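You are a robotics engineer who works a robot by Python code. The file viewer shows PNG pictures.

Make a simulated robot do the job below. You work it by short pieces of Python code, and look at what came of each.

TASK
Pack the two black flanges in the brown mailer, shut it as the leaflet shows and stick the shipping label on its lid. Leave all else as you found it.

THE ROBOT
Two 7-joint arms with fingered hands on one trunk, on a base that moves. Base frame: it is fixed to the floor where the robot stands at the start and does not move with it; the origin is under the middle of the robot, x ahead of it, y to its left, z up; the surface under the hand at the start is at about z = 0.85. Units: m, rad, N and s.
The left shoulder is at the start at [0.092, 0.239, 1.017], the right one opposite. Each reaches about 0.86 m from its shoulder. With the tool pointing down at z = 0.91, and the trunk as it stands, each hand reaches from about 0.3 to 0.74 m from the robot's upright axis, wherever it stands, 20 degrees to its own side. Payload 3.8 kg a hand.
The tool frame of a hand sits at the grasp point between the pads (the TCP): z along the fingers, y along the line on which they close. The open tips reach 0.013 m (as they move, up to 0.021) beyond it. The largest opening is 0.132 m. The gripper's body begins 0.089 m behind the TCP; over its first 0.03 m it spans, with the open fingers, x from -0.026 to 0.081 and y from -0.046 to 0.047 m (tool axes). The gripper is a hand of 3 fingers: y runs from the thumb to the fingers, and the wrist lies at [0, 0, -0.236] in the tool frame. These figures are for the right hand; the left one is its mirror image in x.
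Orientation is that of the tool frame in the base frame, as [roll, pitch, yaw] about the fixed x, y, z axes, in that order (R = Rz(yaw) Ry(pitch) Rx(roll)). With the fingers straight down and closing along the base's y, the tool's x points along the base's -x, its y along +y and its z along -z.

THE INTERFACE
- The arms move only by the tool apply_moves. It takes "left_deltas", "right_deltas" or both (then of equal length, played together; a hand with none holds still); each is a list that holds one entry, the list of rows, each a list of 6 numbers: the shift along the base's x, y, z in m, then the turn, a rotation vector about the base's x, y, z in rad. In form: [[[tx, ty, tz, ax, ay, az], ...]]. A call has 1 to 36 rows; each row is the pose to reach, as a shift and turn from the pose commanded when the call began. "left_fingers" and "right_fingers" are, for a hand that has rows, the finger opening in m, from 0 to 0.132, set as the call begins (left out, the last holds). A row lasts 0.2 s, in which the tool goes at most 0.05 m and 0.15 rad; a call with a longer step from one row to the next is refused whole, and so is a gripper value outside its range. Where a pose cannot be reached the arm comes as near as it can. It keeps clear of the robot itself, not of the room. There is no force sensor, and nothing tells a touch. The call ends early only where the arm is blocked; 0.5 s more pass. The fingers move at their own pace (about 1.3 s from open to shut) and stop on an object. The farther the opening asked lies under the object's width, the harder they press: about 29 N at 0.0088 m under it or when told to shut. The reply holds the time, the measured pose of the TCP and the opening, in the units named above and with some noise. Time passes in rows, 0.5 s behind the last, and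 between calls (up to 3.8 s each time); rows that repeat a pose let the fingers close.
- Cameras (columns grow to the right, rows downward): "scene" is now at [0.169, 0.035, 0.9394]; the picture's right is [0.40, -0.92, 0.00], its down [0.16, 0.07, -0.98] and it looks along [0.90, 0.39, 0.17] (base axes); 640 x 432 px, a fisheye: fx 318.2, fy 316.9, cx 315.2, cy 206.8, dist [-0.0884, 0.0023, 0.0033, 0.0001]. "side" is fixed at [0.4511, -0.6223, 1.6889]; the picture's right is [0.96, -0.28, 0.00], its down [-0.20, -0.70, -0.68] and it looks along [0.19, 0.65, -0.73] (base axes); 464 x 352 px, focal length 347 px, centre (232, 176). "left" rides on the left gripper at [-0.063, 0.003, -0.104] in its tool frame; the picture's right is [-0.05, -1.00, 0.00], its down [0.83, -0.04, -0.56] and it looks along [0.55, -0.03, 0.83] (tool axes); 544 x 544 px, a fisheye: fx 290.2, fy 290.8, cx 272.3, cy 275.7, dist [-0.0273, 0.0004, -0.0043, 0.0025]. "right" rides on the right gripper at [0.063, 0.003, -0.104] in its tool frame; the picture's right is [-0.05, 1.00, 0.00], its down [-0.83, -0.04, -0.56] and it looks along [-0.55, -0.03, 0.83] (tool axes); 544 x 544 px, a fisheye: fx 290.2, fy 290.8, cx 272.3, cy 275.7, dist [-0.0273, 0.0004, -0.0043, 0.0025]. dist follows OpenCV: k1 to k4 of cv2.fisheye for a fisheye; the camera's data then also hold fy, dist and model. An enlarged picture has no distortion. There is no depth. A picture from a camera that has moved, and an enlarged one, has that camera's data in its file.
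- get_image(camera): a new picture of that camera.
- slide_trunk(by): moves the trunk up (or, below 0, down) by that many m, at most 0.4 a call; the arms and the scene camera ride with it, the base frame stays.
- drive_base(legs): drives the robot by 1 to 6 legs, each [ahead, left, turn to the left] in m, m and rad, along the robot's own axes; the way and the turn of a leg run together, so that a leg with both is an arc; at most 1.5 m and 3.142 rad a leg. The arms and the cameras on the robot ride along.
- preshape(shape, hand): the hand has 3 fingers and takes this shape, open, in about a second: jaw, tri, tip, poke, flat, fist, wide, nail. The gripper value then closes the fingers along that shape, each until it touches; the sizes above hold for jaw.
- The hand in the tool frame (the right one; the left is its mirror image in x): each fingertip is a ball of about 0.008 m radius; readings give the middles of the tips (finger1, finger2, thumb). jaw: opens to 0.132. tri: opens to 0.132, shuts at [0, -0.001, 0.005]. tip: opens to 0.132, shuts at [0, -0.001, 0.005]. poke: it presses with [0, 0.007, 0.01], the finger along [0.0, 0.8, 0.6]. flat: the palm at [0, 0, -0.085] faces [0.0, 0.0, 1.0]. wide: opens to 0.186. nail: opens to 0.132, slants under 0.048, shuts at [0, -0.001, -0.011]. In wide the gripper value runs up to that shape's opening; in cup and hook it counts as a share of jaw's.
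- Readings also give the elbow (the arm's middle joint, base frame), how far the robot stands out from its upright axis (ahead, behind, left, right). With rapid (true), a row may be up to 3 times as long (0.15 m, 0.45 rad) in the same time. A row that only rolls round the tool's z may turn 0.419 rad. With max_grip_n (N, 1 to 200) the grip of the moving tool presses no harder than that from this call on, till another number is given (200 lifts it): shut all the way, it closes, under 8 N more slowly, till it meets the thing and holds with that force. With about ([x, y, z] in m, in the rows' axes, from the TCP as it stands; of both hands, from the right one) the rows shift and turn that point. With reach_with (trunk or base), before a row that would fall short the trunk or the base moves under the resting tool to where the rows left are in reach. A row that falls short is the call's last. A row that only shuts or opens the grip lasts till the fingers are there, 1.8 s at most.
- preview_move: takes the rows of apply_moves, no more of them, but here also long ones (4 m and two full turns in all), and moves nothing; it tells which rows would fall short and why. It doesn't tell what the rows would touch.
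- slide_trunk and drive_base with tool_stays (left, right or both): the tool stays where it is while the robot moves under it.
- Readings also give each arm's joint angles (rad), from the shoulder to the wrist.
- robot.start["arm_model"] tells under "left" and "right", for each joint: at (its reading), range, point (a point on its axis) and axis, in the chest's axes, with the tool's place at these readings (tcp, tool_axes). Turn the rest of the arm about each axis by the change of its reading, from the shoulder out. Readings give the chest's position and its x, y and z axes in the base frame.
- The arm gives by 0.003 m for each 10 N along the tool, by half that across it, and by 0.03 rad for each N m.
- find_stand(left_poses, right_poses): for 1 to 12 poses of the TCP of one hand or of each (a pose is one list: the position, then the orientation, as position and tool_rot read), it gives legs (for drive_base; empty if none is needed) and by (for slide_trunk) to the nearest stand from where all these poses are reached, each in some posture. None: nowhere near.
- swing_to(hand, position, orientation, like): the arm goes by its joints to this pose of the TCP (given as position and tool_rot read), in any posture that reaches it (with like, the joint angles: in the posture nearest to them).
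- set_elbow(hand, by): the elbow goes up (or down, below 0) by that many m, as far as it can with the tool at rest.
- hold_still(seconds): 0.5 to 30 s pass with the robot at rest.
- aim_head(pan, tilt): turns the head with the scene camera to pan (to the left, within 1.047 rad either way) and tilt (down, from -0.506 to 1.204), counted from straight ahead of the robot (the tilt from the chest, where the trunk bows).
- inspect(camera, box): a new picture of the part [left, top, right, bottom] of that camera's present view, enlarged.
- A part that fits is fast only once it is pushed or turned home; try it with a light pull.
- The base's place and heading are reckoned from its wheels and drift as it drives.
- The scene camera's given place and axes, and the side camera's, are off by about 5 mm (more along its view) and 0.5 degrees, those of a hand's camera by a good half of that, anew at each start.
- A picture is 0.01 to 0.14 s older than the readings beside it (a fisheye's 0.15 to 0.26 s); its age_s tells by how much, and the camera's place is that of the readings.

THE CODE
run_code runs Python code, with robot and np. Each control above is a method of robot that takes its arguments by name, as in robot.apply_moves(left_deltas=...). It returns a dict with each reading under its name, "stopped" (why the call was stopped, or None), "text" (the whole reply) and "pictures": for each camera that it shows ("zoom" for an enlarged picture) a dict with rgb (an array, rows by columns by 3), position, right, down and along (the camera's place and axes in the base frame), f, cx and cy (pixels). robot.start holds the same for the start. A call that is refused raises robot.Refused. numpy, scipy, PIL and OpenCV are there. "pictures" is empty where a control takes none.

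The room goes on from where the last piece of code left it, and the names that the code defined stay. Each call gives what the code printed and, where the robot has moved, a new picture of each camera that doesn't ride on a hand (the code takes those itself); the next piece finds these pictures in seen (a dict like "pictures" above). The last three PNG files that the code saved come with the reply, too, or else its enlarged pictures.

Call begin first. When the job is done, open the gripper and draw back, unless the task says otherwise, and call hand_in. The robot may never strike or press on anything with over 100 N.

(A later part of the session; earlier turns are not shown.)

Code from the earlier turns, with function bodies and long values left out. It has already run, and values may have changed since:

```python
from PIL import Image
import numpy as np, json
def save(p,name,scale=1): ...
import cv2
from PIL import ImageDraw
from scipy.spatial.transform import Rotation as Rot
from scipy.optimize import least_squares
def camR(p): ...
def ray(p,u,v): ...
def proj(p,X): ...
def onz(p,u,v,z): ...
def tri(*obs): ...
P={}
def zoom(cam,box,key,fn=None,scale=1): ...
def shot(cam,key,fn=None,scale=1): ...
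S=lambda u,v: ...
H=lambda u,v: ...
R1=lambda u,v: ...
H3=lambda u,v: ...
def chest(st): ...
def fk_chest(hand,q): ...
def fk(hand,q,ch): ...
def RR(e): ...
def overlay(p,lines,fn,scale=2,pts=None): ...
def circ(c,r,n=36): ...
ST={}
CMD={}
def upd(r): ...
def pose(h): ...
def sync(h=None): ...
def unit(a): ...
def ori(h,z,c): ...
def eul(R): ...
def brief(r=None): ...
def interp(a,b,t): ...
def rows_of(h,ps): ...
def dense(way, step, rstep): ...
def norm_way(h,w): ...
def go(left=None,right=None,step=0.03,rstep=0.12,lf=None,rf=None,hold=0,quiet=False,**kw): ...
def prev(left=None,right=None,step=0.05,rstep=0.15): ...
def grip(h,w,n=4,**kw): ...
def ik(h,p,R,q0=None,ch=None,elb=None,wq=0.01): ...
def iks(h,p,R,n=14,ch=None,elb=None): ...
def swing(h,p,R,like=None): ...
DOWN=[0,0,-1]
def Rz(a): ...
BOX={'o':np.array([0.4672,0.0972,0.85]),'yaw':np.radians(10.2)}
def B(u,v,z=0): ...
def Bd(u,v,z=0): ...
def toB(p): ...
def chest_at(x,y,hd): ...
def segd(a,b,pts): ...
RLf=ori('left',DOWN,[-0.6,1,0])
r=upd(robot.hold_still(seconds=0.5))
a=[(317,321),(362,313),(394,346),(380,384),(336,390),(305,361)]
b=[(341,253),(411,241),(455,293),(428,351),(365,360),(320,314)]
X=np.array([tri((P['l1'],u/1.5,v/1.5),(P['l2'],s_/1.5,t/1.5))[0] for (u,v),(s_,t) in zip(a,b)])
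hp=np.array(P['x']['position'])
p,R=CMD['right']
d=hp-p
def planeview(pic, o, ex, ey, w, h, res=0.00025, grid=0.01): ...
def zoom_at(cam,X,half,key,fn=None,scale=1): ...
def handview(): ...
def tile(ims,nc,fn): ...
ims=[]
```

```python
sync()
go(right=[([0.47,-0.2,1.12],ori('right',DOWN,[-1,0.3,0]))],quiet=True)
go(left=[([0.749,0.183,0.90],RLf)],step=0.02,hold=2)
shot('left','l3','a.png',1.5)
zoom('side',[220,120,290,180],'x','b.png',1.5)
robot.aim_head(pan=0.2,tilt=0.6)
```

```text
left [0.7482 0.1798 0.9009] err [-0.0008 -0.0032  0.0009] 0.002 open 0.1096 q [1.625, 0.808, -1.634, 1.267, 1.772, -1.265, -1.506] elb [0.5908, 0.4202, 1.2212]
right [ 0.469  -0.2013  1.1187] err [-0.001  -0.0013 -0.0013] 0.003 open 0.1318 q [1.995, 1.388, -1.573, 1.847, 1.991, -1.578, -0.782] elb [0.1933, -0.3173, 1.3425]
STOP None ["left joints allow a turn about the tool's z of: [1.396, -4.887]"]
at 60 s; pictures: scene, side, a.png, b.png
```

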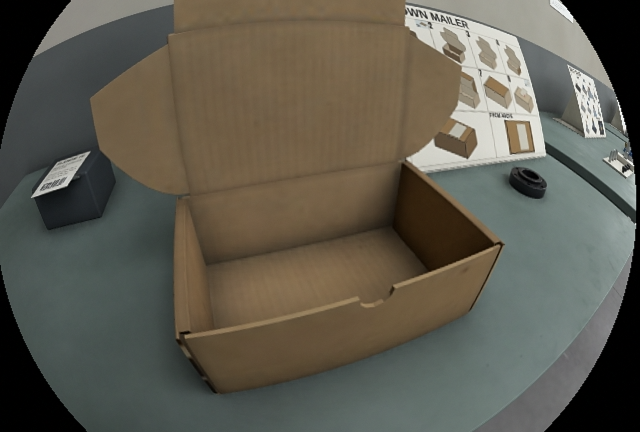

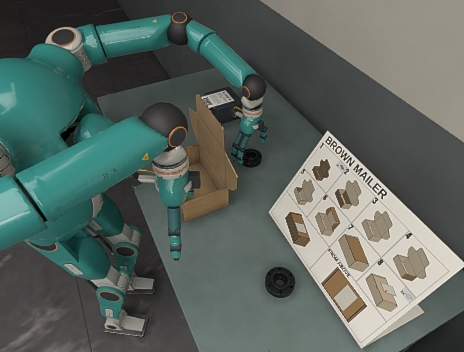

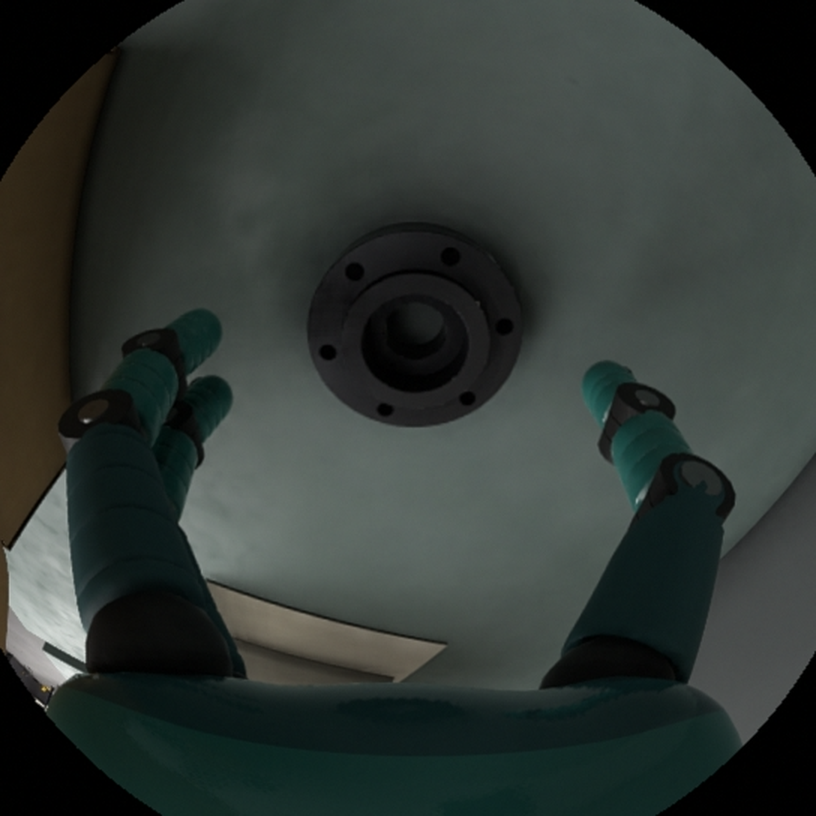

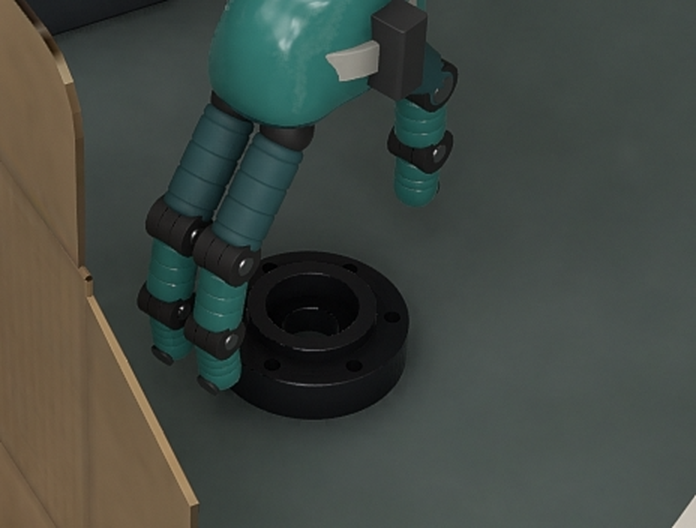

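```python
c=[(354,271),(450,256),(504,326),(467,398),(385,409),(327,352)]
X=np.array([tri((P['l1'],u/1.5,v/1.5),(P['l2'],s_/1.5,t/1.5),(P['l3'],e/1.5,f/1.5))[0] for (u,v),(s_,t),(e,f) in zip(a,b,c)])
print(X.mean(0),X[:,2])
for z in [0.862,0.866,0.870]:
    Y=np.array([onz(P['l3'],u/1.5,v/1.5,z) for u,v in c]); print(z,Y.mean(0),np.linalg.norm(onz(P['l3'],307/1.5,328/1.5,z)-onz(P['l3'],523/1.5,328/1.5,z)))
def fix(h,tol=0.0012,n=2):
    tgt=CMD[h]
    for i in range(n):
        p,R=pose(h)
        if np.linalg.norm(p-tgt[0])<tol and Rot.from_matrix(R@tgt[1].T).magnitude()<0.008: break
        sync(h); go(**{h:tgt},hold=1,quiet=True)
    CMD[h]=tgt
def brief(r=None,hs=('left','right')):
    for h in hs:
        p,R=pose(h); e=Rot.from_matrix(CMD[h][1]@R.T).magnitude()
        print(h,p,'err',(p-CMD[h][0]).round(4),round(e,3),'open',ST[h+'_opening'],'q',np.round(ST[h+'_joint angles'],2),'elb',np.round(ST[h+'_elbow'],2))
    if r is not None:
        extra=[l for l in r['text'].split('\n') if 'joints allow' not in l and not l.startswith(('left_','right_','clock','trunk travel','robot x','stands out','chest','head pan'))]
        if r.get('stopped') or extra: print('STOP',r.get('stopped'),extra)
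```

```text
[0.7499 0.1811 0.8614] [0.8577 0.8622 0.8621 0.86   0.8635 0.863 ]
0.862 [0.7499 0.1805 0.862 ] 0.07863827926614067
0.866 [0.7488 0.1819 0.866 ] 0.07645539850927344
0.87 [0.7478 0.1833 0.87  ] 0.07427251775240631
at 60 s; pictures: none, as the robot has not moved
```

```python
sync('left')
go(left=[([0.749,0.1815,0.875],RLf)],step=0.01,lf=0.10,hold=2,quiet=True); fix('left')
go(left=[([0.749,0.1815,0.864],RLf)],step=0.004,hold=1)
grip('left',0.06,n=6)
print(ST['left_fingertips'])
shot('left','l4','a.png',1.5)
zoom('side',[220,120,290,180],'x','b.png',1.5)
```

```text
left [0.7486 0.1813 0.8646] err [-0.0004 -0.0002  0.0006] 0.004 open 0.0972 q [ 1.58  0.77 -1.67  1.22  1.76 -1.2  -1.52] elb [0.59 0.41 1.2 ]
right [ 0.4691 -0.2013  1.1184] err [-0.0009 -0.0013 -0.0016] 0.003 open 0.1318 q [ 2.    1.39 -1.57  1.84  1.99 -1.58 -0.78] elb [ 0.19 -0.32  1.34]
left [0.7484 0.1812 0.8645] err [-0.0006 -0.0003  0.0005] 0.003 open 0.0668 q [ 1.58  0.77 -1.67  1.22  1.76 -1.2  -1.53] elb [0.59 0.41 1.2 ]
right [ 0.469  -0.2013  1.1185] err [-0.001  -0.0013 -0.0015] 0.003 open 0.1318 q [ 2.    1.39 -1.57  1.84  1.99 -1.58 -0.78] elb [ 0.19 -0.32  1.34]
[[-0.0121, 0.0383, 0.0056], [0.0118, 0.0379, 0.0044], [0.0005, -0.0464, 0.0038]]
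at 65 s; pictures: scene, side, a.png, b.png
```

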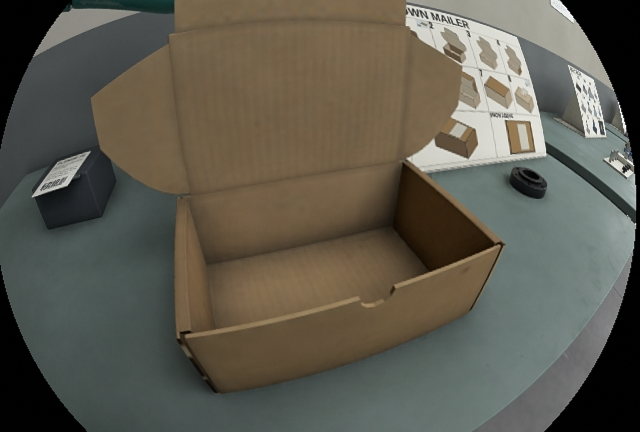

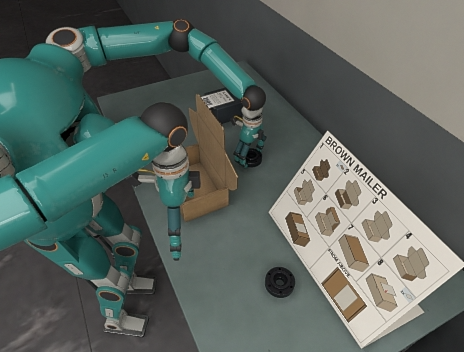

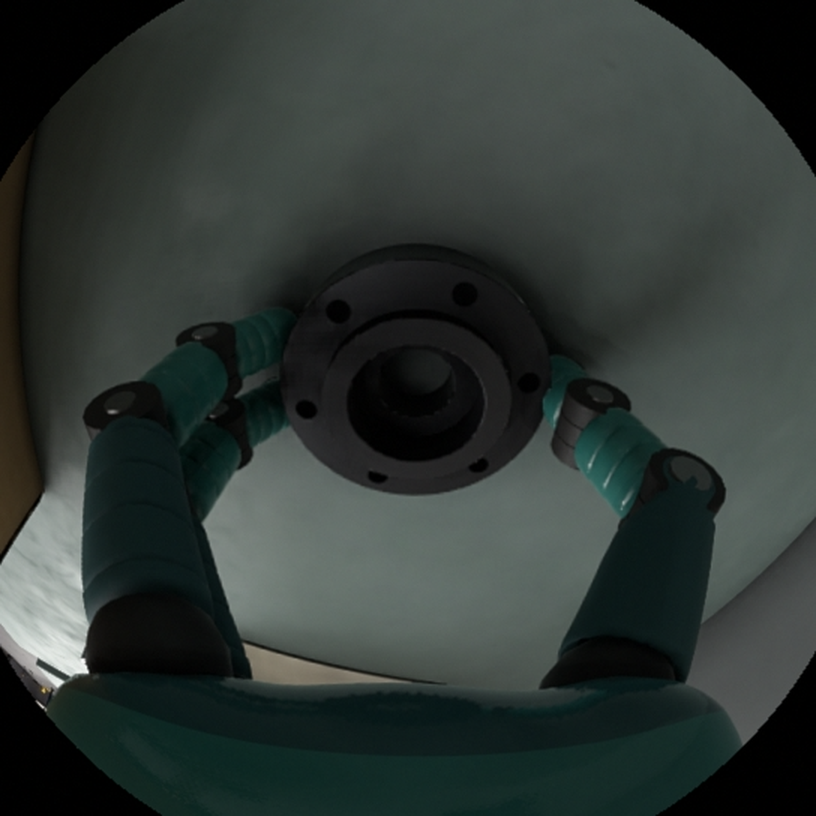

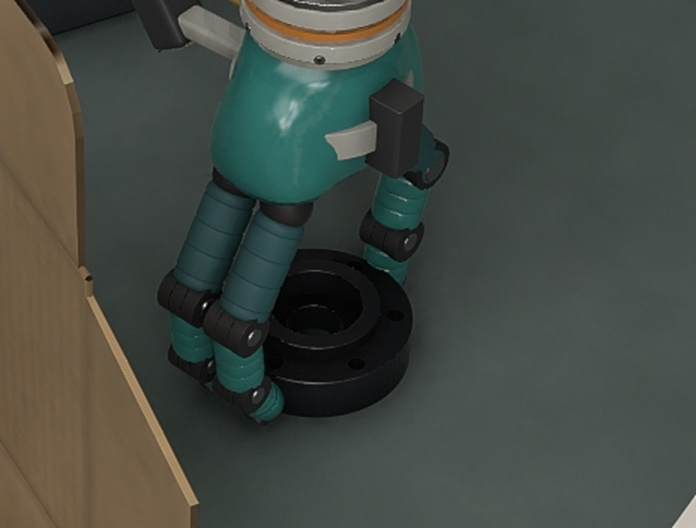

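```python
go(left=[([0.749,0.1815,0.90],RLf)],step=0.008)
print(ST['left_fingertips'])
if ST['left_opening']>0.063:
    go(left=[([0.745,0.25,1.0],None),([0.72,0.34,1.11],None),([0.55,0.36,1.11],ori('left',DOWN,[-1,0.3,0])),([0.48,0.30,1.05],ori('left',DOWN,[-1,-0.3,0]))],step=0.02,rstep=0.08,hold=1)
shot('left','l5','a.png',1.5)
```

```text
left [0.7488 0.1834 0.8992] err [-0.0002  0.0019 -0.0008] 0.005 open 0.0668 q [ 1.62  0.81 -1.64  1.26  1.78 -1.26 -1.52] elb [0.59 0.42 1.22]
right [ 0.4691 -0.2013  1.1185] err [-0.0009 -0.0013 -0.0015] 0.003 open 0.1318 q [ 2.    1.39 -1.57  1.84  1.99 -1.58 -0.78] elb [ 0.19 -0.32  1.34]
[[-0.0121, 0.0383, 0.0056], [0.0118, 0.0379, 0.0044], [0.0001, -0.0467, 0.0041]]
left [0.4782 0.3025 1.0462] err [-0.0018  0.0025 -0.0038] 0.018 open 0.0666 q [ 2.62  1.38 -2.32  2.51  2.02 -1.03  0.29] elb [0.45 0.57 1.42]
right [ 0.4691 -0.2013  1.1186] err [-0.0009 -0.0013 -0.0014] 0.013 open 0.1318 q [ 2.03  1.38 -1.62  1.84  2.   -1.56 -0.78] elb [ 0.19 -0.32  1.35]
at 74 s; pictures: scene, side, a.png
```

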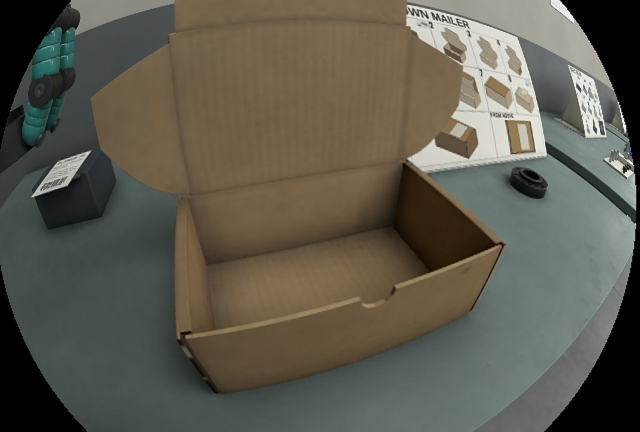

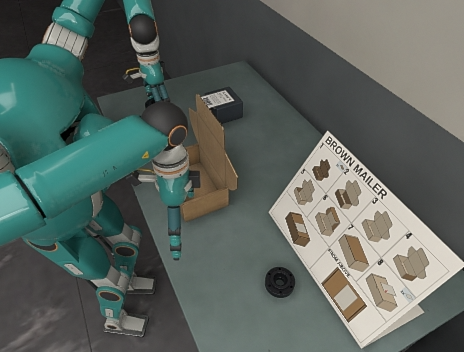

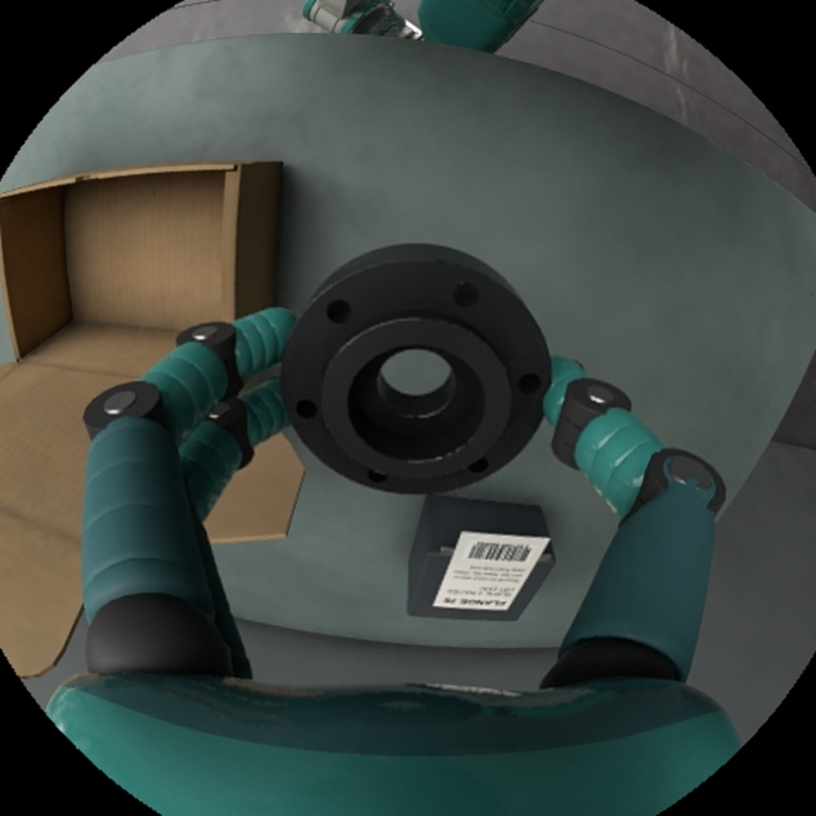

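```python
D_,W_,H_=0.141,0.111,0.078
KP={'FLt':(0,W_,H_),'FRt':(0,-W_,H_),'FLb':(0,W_,0),'FRb':(0,-W_,0),'BLt':(D_,W_,H_),'BRt':(D_,-W_,H_),'BLb':(D_,W_,0),'BRb':(D_,-W_,0)}
def fitbox(obs,freez=False,setit=False):
    def f(x):
        R=Rz(x[2]); o=np.array([x[0],x[1],0.85+(x[3] if freez else 0)])
        e=[]
        for p,k,u,v in obs:
            X=o+R@np.array(KP[k] if isinstance(k,str) else k); oo,d=ray(p,u,v); w=X-oo; e+=list((w-d*(w@d))*1000)
        return np.array(e+[x[3]*1e-3])
    s=least_squares(f,[*BOX['o'][:2],BOX['yaw'],0]); x=s.x
    print('fit',x[:2],np.degrees(x[2]).round(2),'dz',x[3].round(4),'res mm',np.linalg.norm(s.fun[:-1].reshape(-1,3),axis=1).round(1))
    if setit: BOX['o']=np.array([x[0],x[1],0.85+(x[3] if freez else 0)]); BOX['yaw']=x[2]
    return x
def boxlines():
    top=[B(0,W_,H_),B(0,-W_,H_),B(D_,-W_,H_),B(D_,W_,H_),B(0,W_,H_)]
    bot=[B(0,W_,0),B(0,-W_,0),B(D_,-W_,0),B(D_,W_,0),B(0,W_,0)]
    inn=[B(0.003,0.101,H_),B(0.003,-0.101,H_),B(0.138,-0.101,H_),B(0.138,0.101,H_),B(0.003,0.101,H_)]
    return [(top,'lime'),(bot,'cyan'),(inn,'red')]
sc=shot('scene','sc')
o1=[(sc,'FLt',178,338),(sc,'FRt',503,244),(sc,'FLb',217,391),(sc,'FRb',471,311),(sc,'BRt',408,159),(sc,'BLt',177,196)]
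fitbox(o1); fitbox(o1,True)
l=P['l5']
o2=[(l,'FLt',240/1.5,162/1.5),(l,'FLb',283/1.5,162/1.5),(l,(0.138,-0.101,H_),19/1.5,360/1.5),(l,(0.138,-0.101,0.003),73/1.5,321/1.5)]
fitbox(o2,True); fitbox(o2,setit=True)
overlay(l,boxlines(),'a.png',2); overlay(sc,boxlines(),'b.png',2)
```

```text
fit [0.4654 0.093 ] 10.5 dz 0.0 res mm [0.4 0.7 0.8 1.5 1.8 2.9]
fit [0.4645 0.0931] 10.56 dz 0.0017 res mm [0.6 0.7 1.3 1.6 0.6 1.7]
fit [0.4617 0.0861] 10.79 dz -0.0001 res mm [1.  1.1 2.  2.5]
fit [0.4617 0.0862] 10.79 dz 0.0 res mm [1.  1.1 2.  2.5]
at 74 s; pictures: a.png, b.png
```

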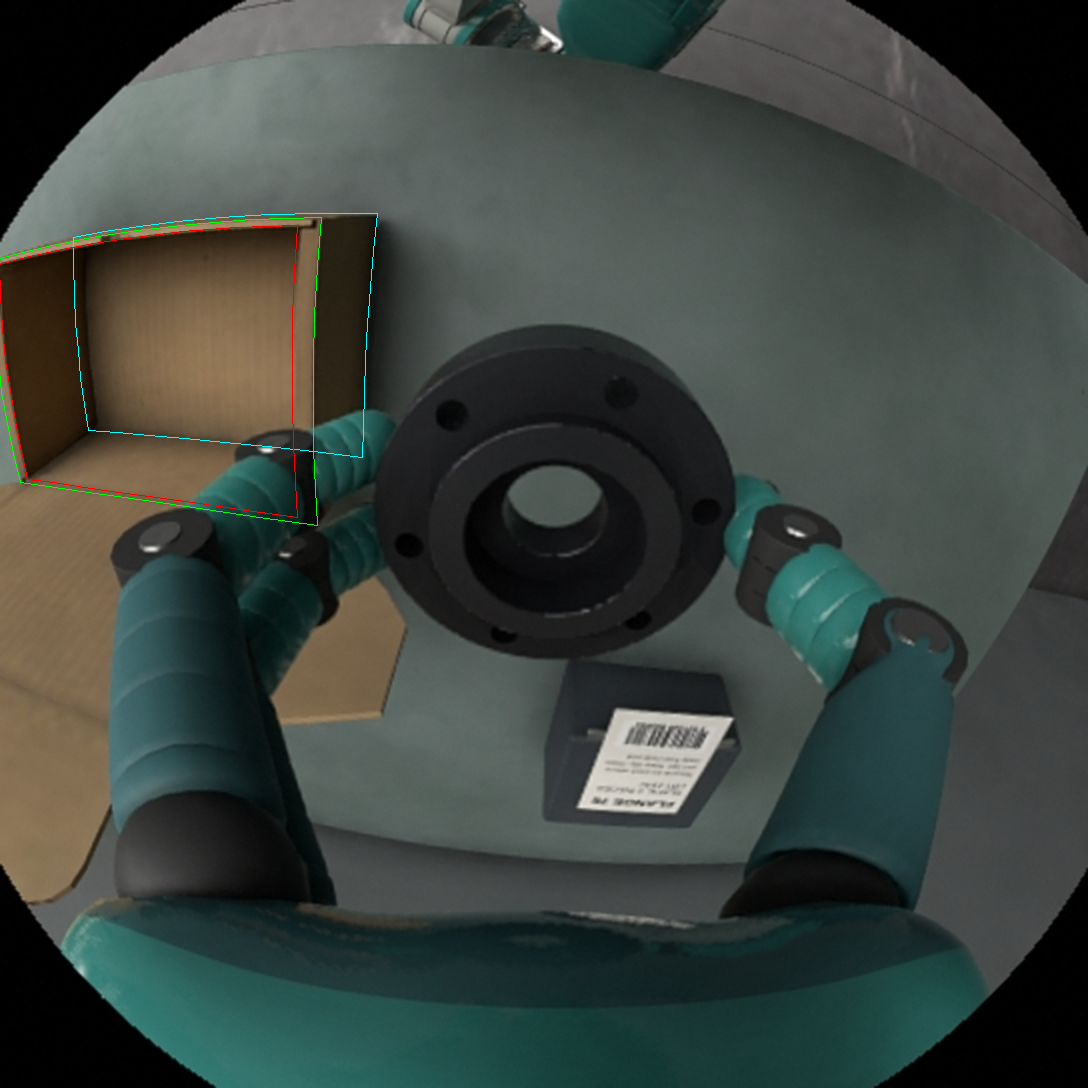

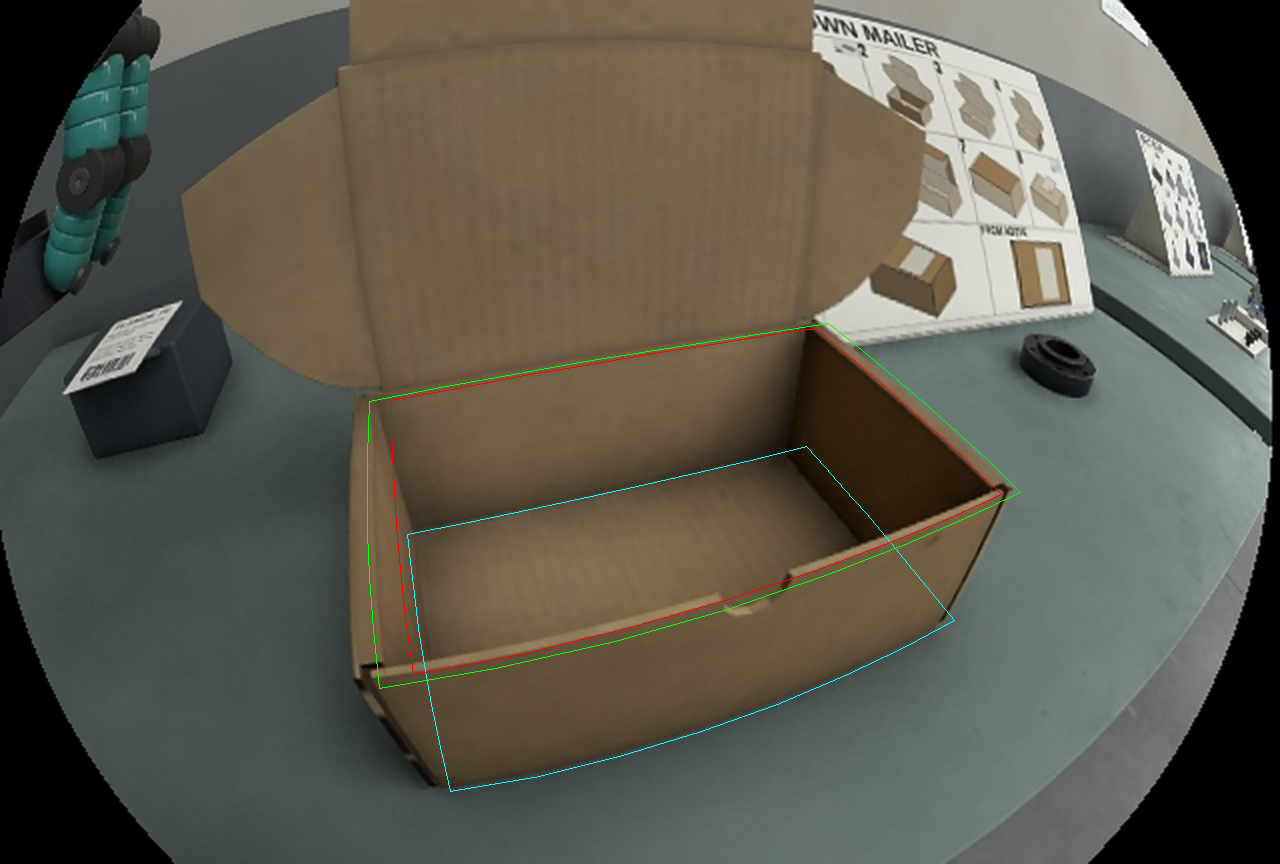

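```python
def tips(h):
    p,R=pose(h); return np.array(ST[h+'_fingertips'])@R.T+p
def ball(pic,c,r=0.008):
    d=unit(c-pic['position']); a=unit(np.cross(d,[0.1,0.2,1])); b=np.cross(d,a)
    return [c+r*(np.cos(t)*a+np.sin(t)*b) for t in np.linspace(0,2*np.pi,17)]
def tiplines(pic,hs=('left','right')): return [(ball(pic,t),'yellow') for h in hs for t in tips(h)]
ang=np.radians(48)
RLp=ori('left',DOWN,Bd(-np.cos(ang),-np.sin(ang)))
BOX['o']=np.array([0.463,0.089,0.85]); BOX['yaw']=np.radians(10.6)
sync('left')
prev(left=[(B(0.05,0.06,0.17),RLp),(B(0.07,0.038,0.11),None),(B(0.07,0.038,0.015),None)])
go(left=[(B(0.05,0.06,0.17),RLp),(B(0.07,0.036,0.11),None)],step=0.02,rstep=0.08,hold=2); fix('left')
l=shot('left','l6'); sc=shot('scene','sc')
overlay(l,boxlines()+tiplines(l,['left']),'a.png',2); overlay(sc,boxlines()+tiplines(sc,['left']),'b.png',2)
```

```text
every row is in reach
left [0.5273 0.1337 0.9606] err [ 0.0021 -0.0036  0.0006] 0.006 open 0.0666 q [ 2.3   0.7  -2.16  2.04  2.07 -0.78  1.13] elb [0.52 0.36 1.4 ]
right [ 0.4694 -0.2011  1.1186] err [-0.0006 -0.0011 -0.0014] 0.012 open 0.1318 q [ 2.04  1.38 -1.62  1.85  2.   -1.57 -0.78] elb [ 0.19 -0.32  1.35]
at 80 s; pictures: scene, side, a.png, b.png
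```

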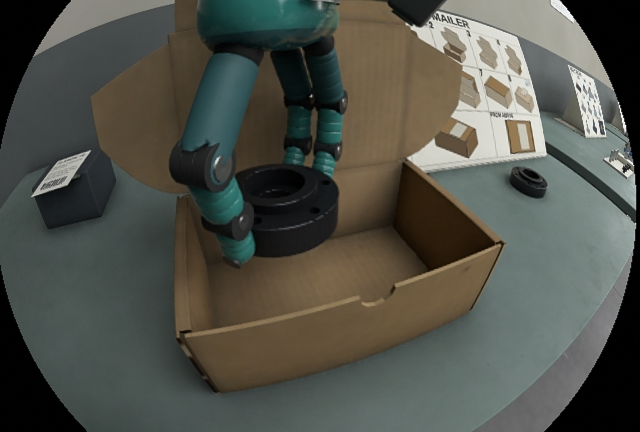

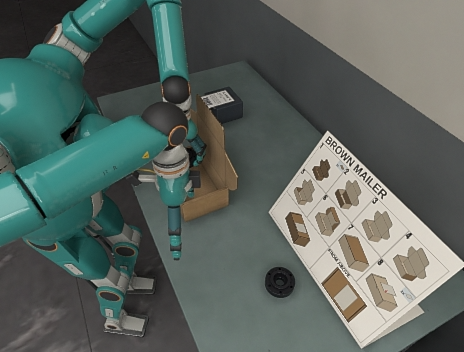

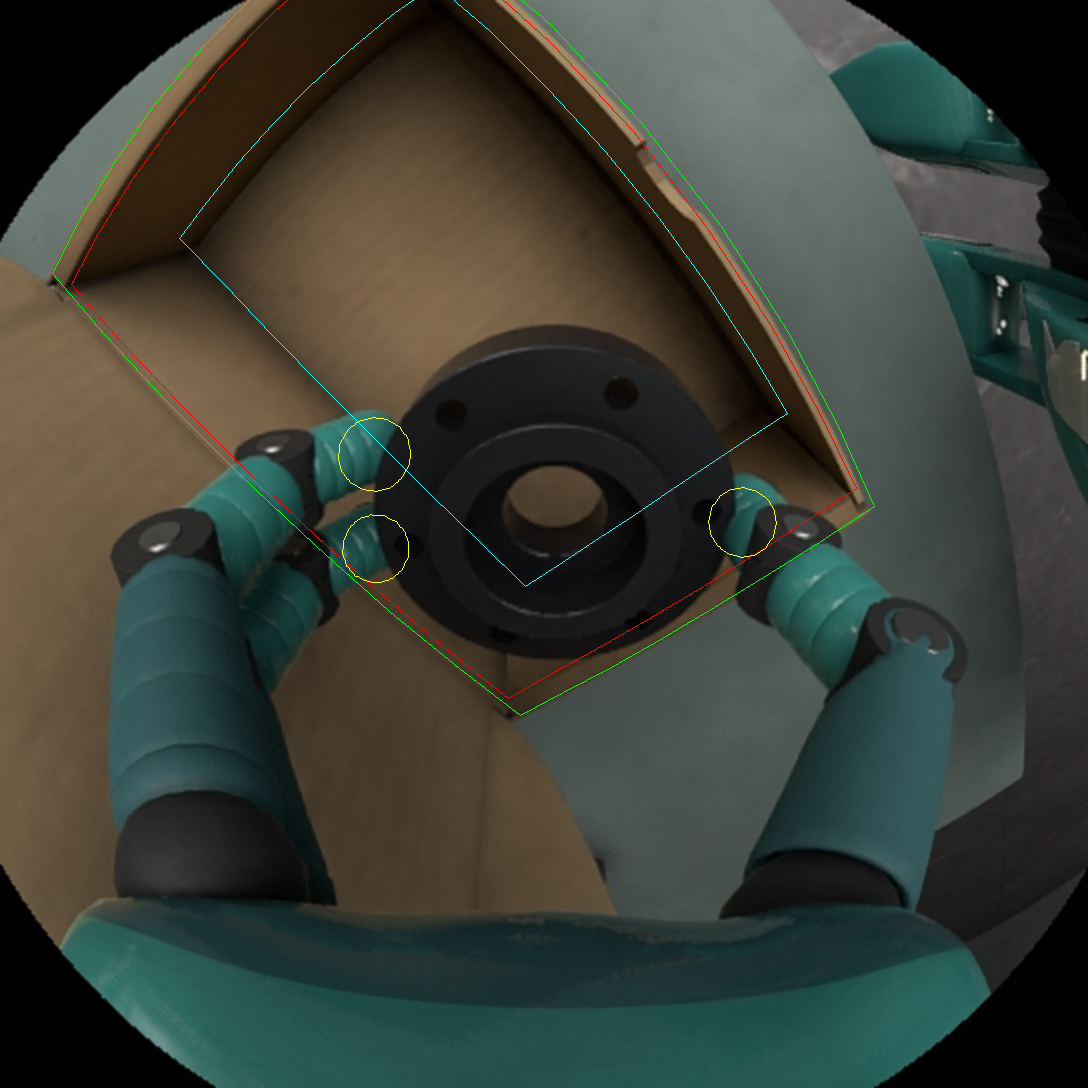

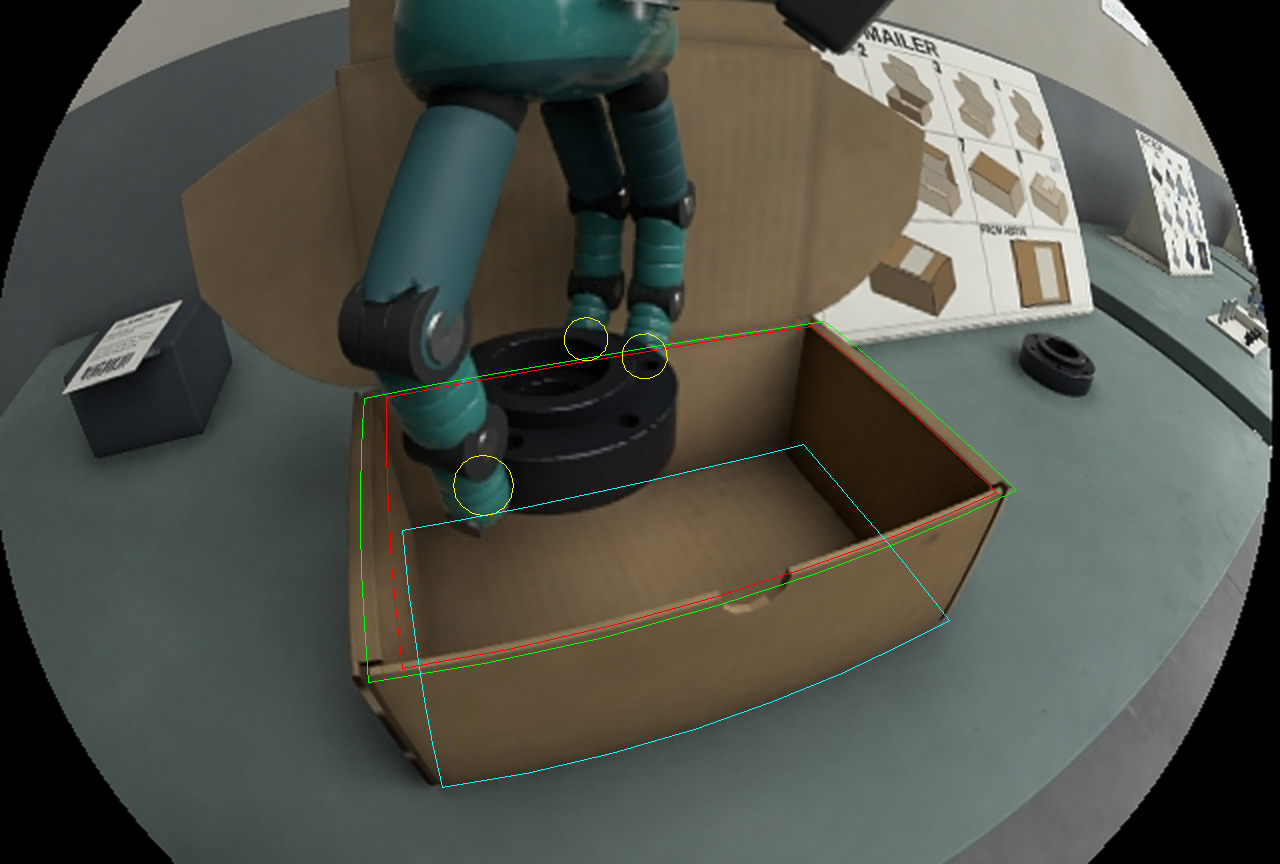

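```python
BOX['o']=np.array([0.466,0.0915,0.85])
go(left=[(B(0.067,0.039,0.10),RLp),(B(0.067,0.039,0.06),None)],step=0.008,hold=1,quiet=True); fix('left'); brief(hs=['left'])
l=shot('left','l7'); sc=shot('scene','sc')
overlay(l,boxlines(),'a.png',2); overlay(sc,[],'b.png',2)
```

```text
left [0.5262 0.144  0.9107] err [0.0015 0.0018 0.0007] 0.003 open 0.0665 q [ 2.23  0.63 -2.24  2.04  1.96 -0.66  1.21] elb [0.53 0.34 1.38]
at 82 s; pictures: scene, side, a.png, b.png
```

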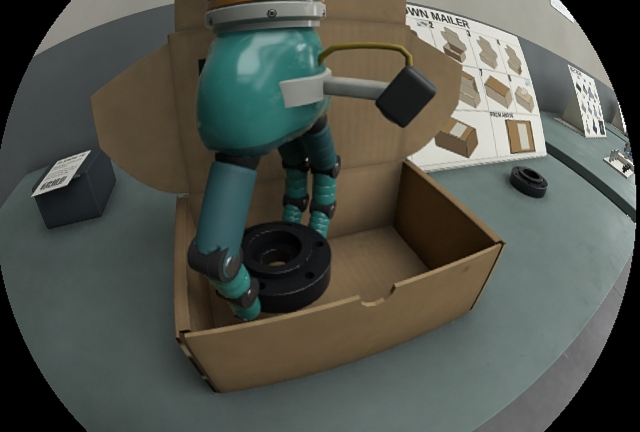

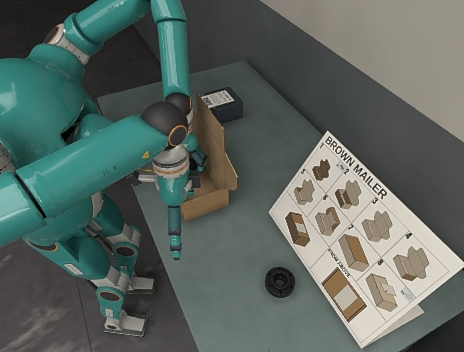

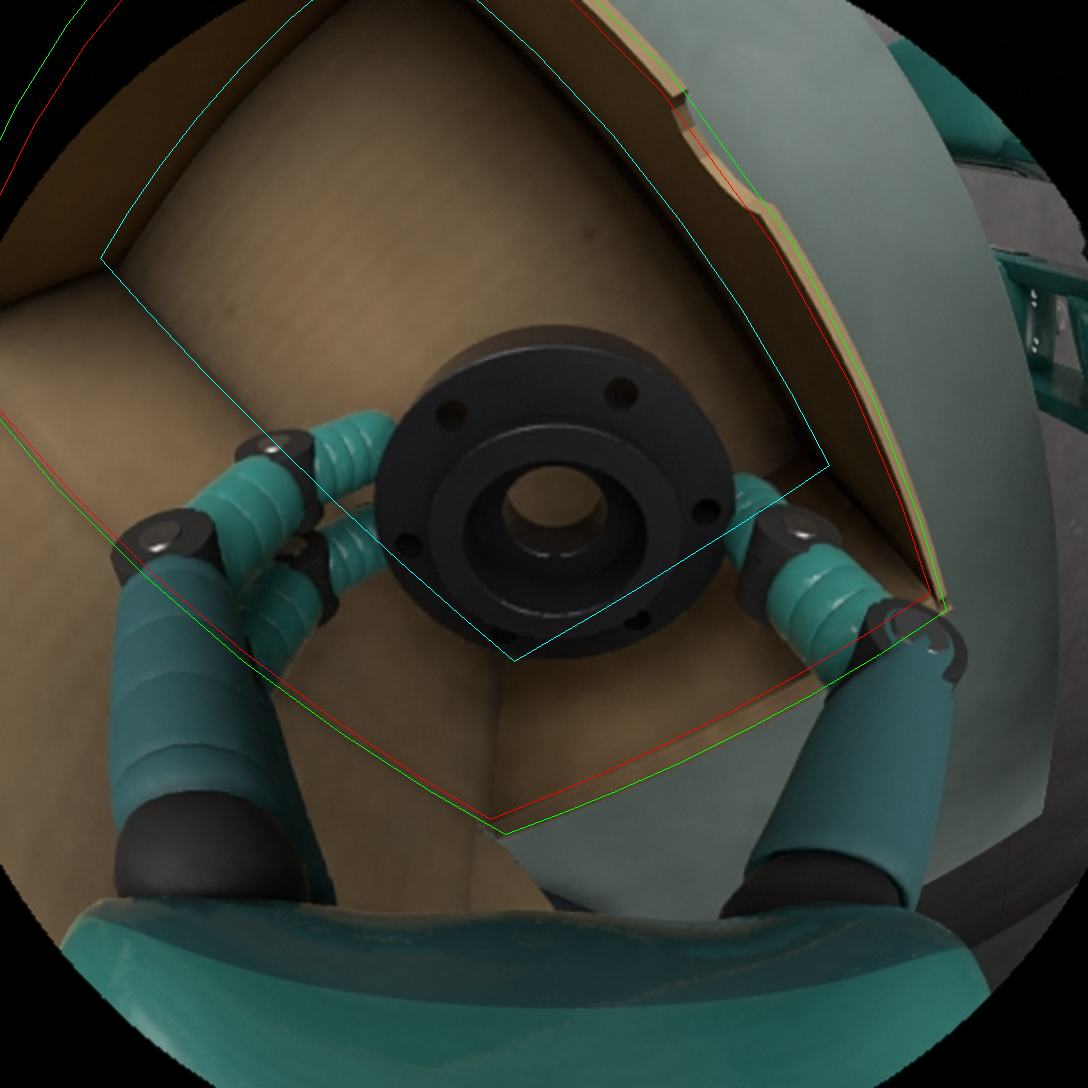

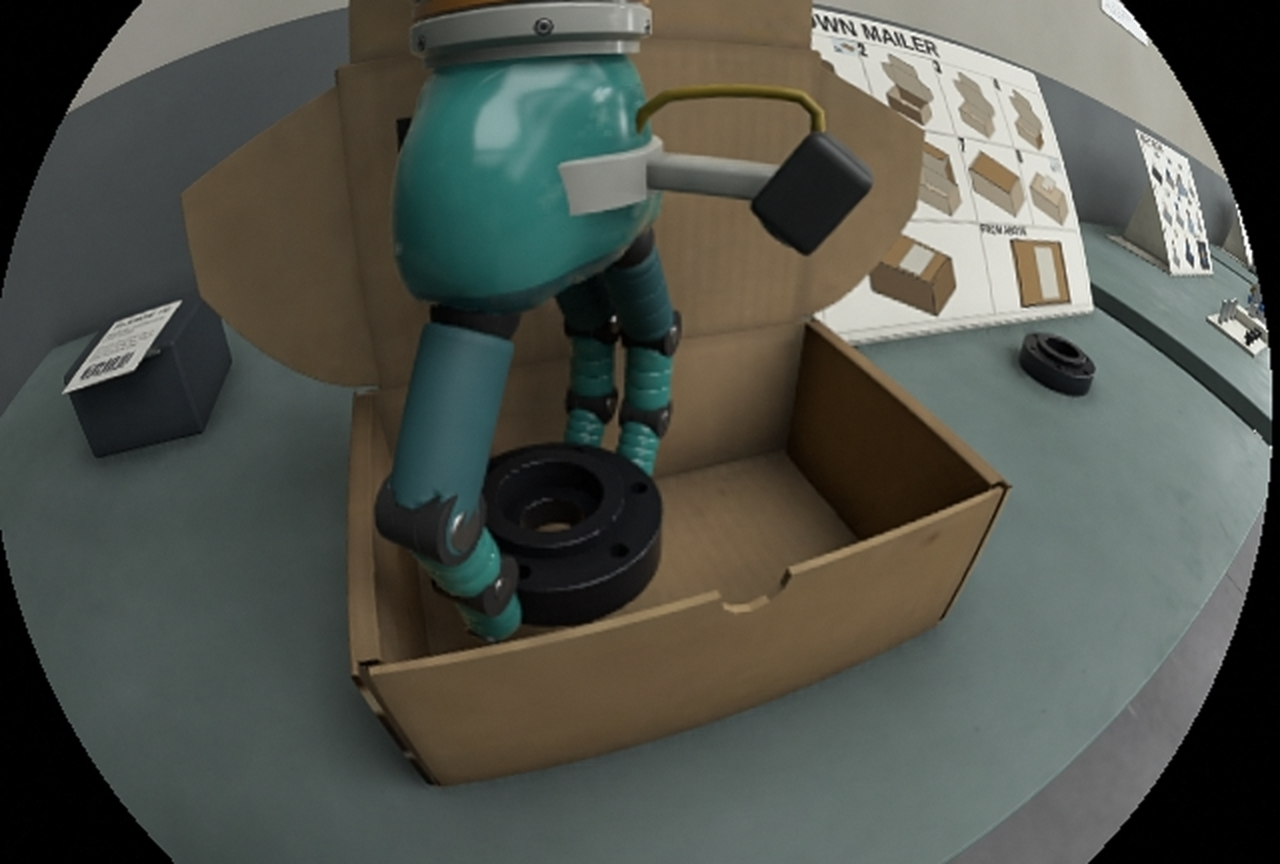

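```python
go(left=[(B(0.070,0.039,0.04),RLp),(B(0.070,0.039,0.021),None)],step=0.006,hold=1,quiet=True); brief(hs=['left'])
go(left=[(B(0.070,0.039,0.0165),None)],step=0.002,hold=1,quiet=True); brief(hs=['left'])
shot('scene','sc','a.png',1.5)
grip('left',0.082,n=4)
go(left=[(B(0.068,0.039,0.06),RLp),(B(0.066,0.039,0.12),None)],step=0.008,quiet=True)
l=shot('left','l7'); overlay(l,boxlines(),'b.png',1.5)
```

```text
left [0.5287 0.144  0.8727] err [0.0011 0.0013 0.0017] 0.004 open 0.0669 q [ 2.13  0.59 -2.25  2.    1.84 -0.63  1.29] elb [0.55 0.32 1.35]
left [0.5287 0.1447 0.8676] err [0.0011 0.002  0.0011] 0.004 open 0.0669 q [ 2.12  0.58 -2.25  1.99  1.83 -0.62  1.3 ] elb [0.55 0.32 1.34]
left [0.5277 0.1446 0.8676] err [0.0001 0.0019 0.0011] 0.004 open 0.0817 q [ 2.12  0.58 -2.25  1.99  1.83 -0.63  1.3 ] elb [0.55 0.32 1.34]
right [ 0.4694 -0.2012  1.1185] err [-0.0006 -0.0012 -0.0015] 0.012 open 0.1318 q [ 2.03  1.38 -1.62  1.84  2.   -1.56 -0.78] elb [ 0.19 -0.31  1.34]
at 92 s; pictures: scene, side, a.png, b.png
```

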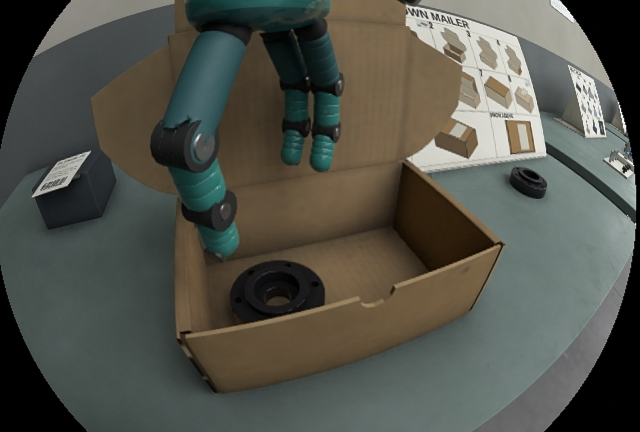

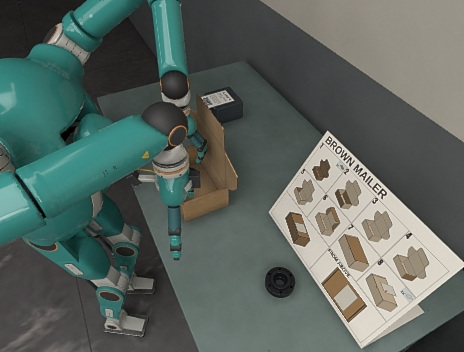

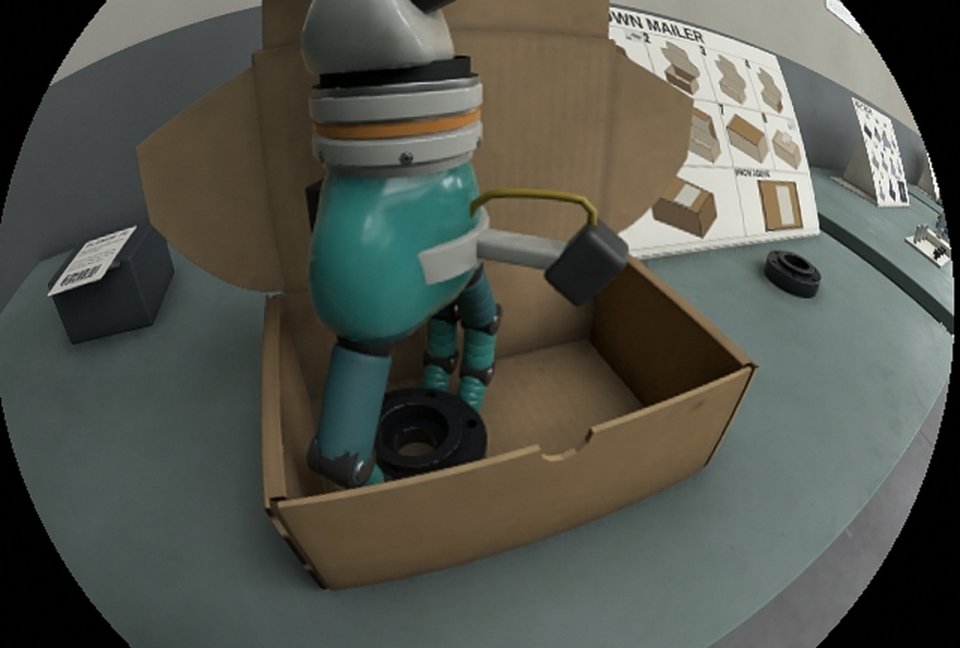

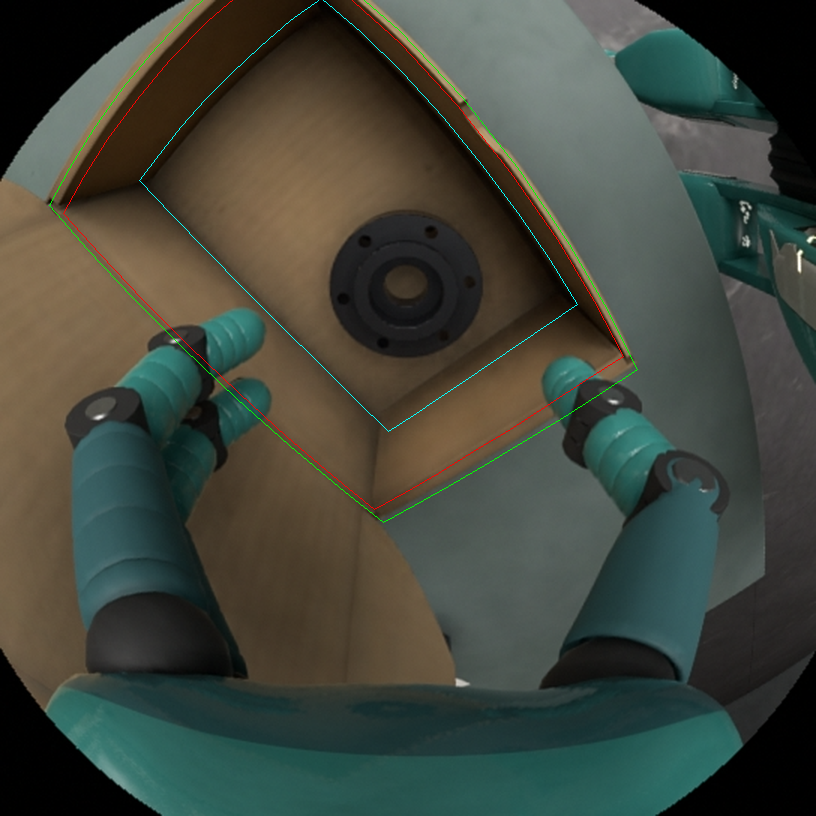

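```python
go(left=[(B(0.05,0.06,0.18),RLp),([0.50,0.33,1.12],ori('left',DOWN,[-1,0.3,0])),([0.52,0.45,1.17],None)],step=0.03,rstep=0.1,quiet=True)
def drive_to(x,y,hd):
    x0,y0,h0=ST['robot x, y, heading']; d=Rz(-h0)@np.array([x-x0,y-y0,0])
    r=upd(robot.drive_base(legs=[[float(d[0]),float(d[1]),0],[0,0,float(hd-h0)]])); upd(robot.hold_still(seconds=0.7)); sync(); print(r['stopped'],ST['robot x, y, heading'])
sync('right')
go(right=[([0.40,-0.25,1.2],ori('right',DOWN,[-1,0.3,0]))],quiet=True)
t=B(-0.37,0,0); drive_to(t[0],t[1],BOX['yaw'])
upd(robot.aim_head(pan=0,tilt=0.45)); brief()
```

```text
None [0.111, 0.025, 0.197]
left [0.2777 0.4293 1.1746] err [0. 0. 0.] 0.0 open 0.0817 q [ 2.51  1.97 -1.8   2.23  2.13 -1.88 -0.73] elb [0.03 0.56 1.31]
right [ 0.5301 -0.2359  1.2009] err [0. 0. 0.] 0.0 open 0.1318 q [ 2.14  1.59 -1.53  1.82  2.09 -1.82 -0.91] elb [ 0.33 -0.44  1.35]
at 105 s; pictures: scene, side
```

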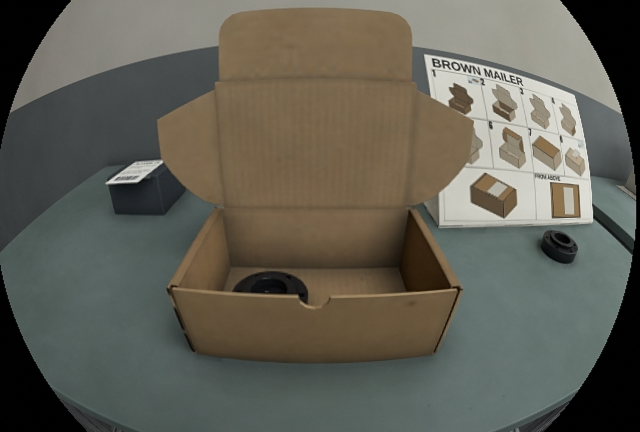

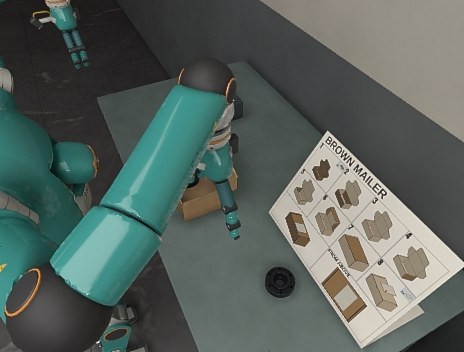

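```python
RRf=ori('right',DOWN,Bd(-1,0))
prev(right=[([0.64,-0.27,1.03],RRf),([0.68,-0.27,0.95],None),([0.68,-0.27,0.864],None)])
go(right=[([0.63,-0.27,1.03],RRf)],hold=2,rf=0.11,quiet=True); shot('right','r2','a.png',1.5)
go(right=[([0.672,-0.27,0.93],RRf)],hold=2,step=0.02); shot('right','r3','b.png',1.5)
```

```text
every row is in reach
left [0.2777 0.4293 1.1746] err [0. 0. 0.] 0.0 open 0.0817 q [ 2.52  1.97 -1.79  2.23  2.13 -1.88 -0.73] elb [0.03 0.56 1.3 ]
right [ 0.6681 -0.2697  0.9364] err [-0.0039  0.0003  0.0064] 0.014 open 0.1076 q [ 1.64  1.33 -1.73  1.49  1.83 -1.23 -1.14] elb [ 0.42 -0.41  1.26]
at 110 s; pictures: scene, side, a.png, b.png
```

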